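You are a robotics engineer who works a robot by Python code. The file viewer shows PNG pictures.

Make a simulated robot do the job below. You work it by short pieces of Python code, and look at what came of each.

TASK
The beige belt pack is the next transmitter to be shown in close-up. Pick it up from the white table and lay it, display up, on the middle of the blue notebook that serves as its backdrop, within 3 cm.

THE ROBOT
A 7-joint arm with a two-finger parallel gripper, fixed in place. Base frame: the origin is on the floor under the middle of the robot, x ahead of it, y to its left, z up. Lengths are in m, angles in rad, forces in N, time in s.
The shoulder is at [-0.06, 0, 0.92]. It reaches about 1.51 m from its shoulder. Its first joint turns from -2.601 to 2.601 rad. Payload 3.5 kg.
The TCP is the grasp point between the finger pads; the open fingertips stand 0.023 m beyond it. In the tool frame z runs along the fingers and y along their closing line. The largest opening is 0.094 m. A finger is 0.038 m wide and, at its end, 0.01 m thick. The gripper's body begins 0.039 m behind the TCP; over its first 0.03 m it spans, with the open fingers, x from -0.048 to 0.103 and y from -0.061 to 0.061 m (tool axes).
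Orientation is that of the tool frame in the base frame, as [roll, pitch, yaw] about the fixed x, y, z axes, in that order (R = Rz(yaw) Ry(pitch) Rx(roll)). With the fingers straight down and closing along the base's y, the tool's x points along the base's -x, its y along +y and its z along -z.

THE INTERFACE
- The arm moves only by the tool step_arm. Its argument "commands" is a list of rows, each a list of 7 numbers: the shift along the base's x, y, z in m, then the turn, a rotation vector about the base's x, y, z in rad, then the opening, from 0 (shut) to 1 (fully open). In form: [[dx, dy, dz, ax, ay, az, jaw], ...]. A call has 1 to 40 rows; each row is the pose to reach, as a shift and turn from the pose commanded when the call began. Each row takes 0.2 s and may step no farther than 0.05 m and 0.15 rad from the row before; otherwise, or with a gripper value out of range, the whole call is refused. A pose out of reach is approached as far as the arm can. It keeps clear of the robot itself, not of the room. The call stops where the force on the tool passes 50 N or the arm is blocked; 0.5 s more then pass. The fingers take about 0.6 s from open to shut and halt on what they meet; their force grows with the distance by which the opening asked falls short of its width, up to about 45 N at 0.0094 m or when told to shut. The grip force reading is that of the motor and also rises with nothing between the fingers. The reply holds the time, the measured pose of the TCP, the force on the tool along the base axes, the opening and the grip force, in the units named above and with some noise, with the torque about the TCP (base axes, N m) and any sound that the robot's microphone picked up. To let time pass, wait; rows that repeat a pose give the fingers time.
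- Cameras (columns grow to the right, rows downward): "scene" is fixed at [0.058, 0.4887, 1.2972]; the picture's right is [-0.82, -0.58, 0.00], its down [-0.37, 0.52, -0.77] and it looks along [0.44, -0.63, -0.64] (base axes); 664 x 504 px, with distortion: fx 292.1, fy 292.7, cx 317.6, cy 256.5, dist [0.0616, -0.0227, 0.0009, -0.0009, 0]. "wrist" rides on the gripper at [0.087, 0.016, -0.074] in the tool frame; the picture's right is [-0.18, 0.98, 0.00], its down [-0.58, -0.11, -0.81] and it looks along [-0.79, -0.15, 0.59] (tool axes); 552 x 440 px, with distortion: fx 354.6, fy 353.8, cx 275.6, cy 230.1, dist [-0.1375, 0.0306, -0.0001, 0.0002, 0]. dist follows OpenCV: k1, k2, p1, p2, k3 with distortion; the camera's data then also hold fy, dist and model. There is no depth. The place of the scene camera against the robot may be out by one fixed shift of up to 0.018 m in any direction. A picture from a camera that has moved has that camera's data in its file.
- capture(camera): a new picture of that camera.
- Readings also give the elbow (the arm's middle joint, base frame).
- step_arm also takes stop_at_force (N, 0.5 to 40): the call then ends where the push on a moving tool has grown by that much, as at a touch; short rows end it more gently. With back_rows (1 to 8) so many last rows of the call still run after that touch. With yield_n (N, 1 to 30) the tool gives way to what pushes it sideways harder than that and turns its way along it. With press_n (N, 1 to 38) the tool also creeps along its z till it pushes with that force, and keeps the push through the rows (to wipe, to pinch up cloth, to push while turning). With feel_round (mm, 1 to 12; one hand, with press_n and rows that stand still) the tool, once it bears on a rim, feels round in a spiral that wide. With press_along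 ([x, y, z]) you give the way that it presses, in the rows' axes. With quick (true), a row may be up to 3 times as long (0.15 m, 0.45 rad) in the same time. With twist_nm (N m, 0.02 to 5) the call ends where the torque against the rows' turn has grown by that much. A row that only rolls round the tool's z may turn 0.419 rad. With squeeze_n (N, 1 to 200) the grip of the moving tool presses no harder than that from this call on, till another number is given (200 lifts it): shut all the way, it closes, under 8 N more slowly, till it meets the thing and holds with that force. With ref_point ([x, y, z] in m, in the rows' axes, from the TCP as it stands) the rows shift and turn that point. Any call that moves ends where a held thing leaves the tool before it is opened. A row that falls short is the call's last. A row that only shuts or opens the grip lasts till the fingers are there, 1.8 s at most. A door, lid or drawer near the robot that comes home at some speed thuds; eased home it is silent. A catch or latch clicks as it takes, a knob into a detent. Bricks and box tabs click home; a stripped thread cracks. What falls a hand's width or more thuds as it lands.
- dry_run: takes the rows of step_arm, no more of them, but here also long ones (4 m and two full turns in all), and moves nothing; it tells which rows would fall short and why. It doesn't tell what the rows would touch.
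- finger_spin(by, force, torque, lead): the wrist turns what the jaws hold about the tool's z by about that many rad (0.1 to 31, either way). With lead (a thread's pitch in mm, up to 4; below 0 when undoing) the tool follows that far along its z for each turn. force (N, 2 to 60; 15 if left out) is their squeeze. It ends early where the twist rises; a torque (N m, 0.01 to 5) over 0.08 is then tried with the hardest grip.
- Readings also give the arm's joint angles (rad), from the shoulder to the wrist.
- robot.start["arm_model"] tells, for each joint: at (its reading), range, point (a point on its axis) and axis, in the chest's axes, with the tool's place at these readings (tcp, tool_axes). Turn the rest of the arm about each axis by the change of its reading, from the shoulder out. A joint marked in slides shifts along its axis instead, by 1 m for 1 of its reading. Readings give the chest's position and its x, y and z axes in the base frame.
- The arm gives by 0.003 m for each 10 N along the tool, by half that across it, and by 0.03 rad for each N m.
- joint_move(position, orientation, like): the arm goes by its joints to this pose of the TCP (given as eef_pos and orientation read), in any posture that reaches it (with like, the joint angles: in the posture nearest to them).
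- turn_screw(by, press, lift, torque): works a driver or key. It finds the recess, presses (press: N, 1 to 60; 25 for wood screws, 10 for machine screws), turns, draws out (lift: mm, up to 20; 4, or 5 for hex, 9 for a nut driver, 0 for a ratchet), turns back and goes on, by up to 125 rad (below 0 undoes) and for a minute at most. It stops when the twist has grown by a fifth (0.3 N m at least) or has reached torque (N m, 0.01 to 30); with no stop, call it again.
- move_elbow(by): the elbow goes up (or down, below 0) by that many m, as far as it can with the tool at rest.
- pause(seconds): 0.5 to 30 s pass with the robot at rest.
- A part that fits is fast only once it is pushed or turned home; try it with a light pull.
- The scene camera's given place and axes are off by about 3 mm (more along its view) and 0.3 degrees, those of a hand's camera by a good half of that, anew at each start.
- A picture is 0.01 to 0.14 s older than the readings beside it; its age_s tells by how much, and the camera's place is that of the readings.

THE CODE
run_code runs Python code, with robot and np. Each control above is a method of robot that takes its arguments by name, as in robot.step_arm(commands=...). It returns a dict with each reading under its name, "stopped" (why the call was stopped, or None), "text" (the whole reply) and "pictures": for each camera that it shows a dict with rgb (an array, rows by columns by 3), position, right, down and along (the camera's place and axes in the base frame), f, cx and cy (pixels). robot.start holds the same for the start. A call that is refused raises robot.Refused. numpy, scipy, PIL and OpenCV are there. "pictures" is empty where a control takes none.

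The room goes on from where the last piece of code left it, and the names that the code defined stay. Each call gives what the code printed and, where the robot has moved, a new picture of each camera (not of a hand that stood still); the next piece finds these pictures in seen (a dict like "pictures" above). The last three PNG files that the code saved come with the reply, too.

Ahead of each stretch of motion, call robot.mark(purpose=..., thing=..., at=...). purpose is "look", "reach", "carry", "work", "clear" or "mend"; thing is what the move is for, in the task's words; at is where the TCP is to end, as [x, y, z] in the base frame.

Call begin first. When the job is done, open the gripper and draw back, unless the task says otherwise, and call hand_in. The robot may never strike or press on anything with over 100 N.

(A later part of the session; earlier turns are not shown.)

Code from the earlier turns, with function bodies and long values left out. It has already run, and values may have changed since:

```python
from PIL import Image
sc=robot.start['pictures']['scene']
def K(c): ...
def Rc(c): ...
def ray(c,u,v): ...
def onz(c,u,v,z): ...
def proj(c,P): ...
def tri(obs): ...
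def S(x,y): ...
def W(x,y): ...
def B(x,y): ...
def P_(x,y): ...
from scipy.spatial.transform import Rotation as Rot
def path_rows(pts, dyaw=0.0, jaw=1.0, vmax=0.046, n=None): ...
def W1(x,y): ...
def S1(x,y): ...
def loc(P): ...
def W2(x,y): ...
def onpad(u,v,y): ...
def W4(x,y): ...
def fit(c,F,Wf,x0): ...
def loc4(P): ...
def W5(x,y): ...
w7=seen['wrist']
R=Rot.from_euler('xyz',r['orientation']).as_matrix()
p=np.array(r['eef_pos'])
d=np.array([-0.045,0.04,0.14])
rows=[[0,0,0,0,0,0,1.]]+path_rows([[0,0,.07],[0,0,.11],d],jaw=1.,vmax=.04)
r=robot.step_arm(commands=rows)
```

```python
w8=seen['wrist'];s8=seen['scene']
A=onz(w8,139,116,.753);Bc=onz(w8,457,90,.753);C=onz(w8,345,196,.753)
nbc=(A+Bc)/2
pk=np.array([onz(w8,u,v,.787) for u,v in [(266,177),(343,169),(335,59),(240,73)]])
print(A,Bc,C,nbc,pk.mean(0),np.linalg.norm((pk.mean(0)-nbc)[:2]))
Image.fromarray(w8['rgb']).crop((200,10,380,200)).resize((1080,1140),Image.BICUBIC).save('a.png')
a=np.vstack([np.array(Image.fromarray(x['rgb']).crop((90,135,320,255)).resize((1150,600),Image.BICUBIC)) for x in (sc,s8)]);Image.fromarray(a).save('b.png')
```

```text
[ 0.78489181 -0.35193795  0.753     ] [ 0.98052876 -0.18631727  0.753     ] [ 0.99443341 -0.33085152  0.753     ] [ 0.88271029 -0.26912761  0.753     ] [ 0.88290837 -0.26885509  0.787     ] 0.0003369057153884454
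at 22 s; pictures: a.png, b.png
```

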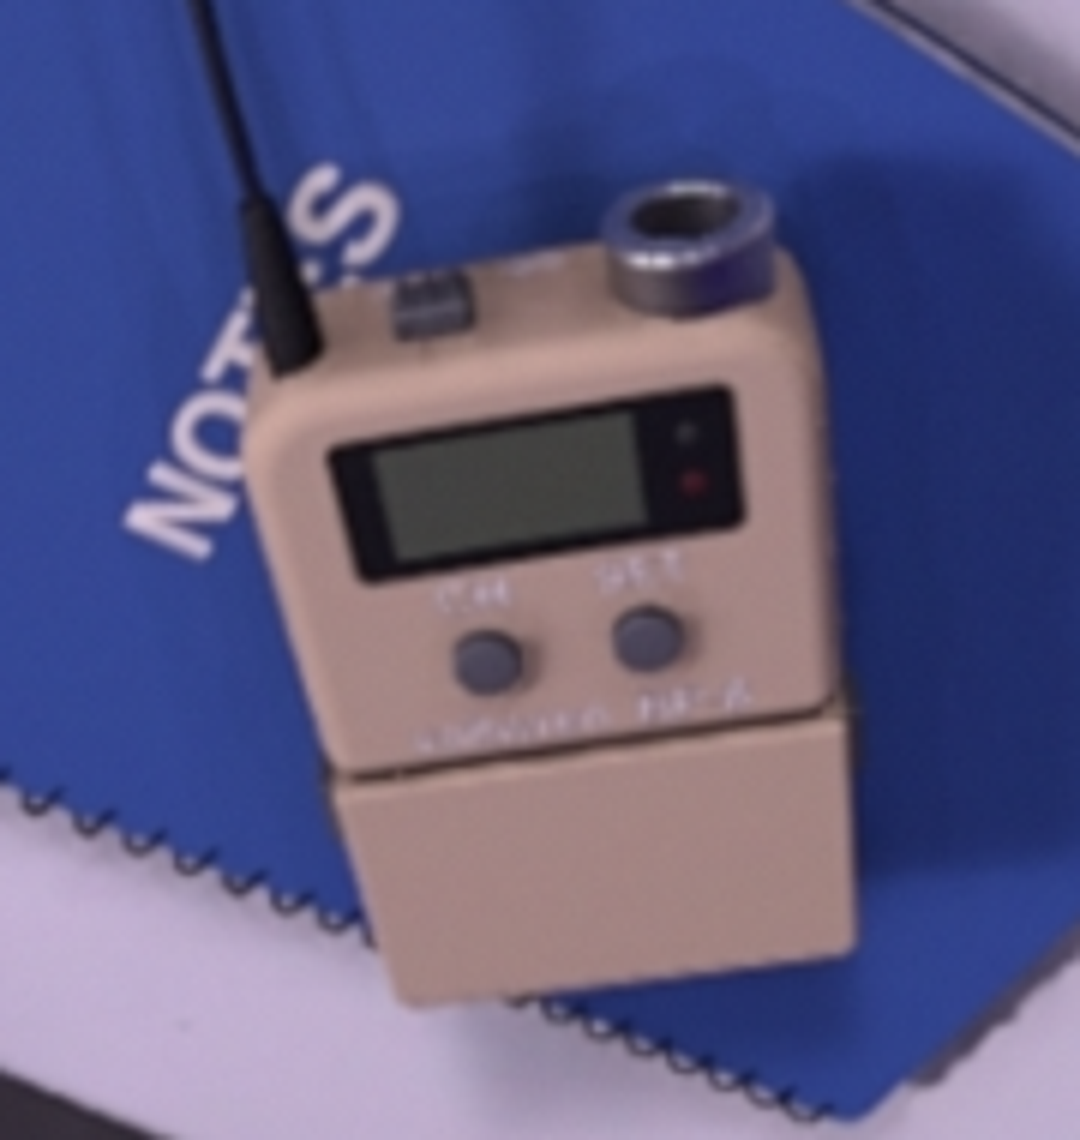

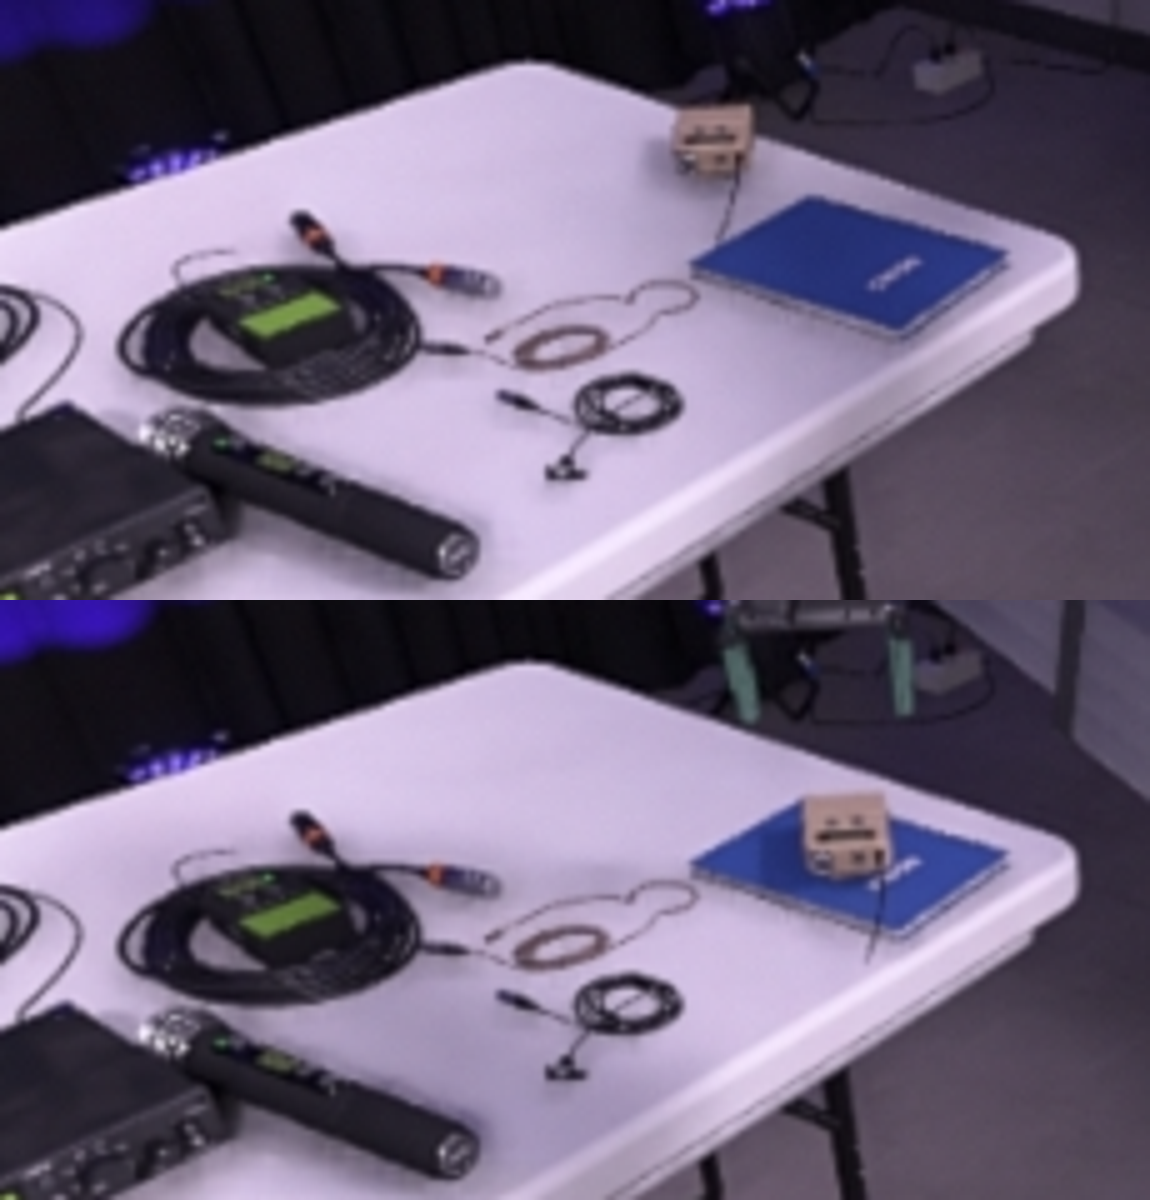

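Request:
hand_in()

```text
Handed in.
```

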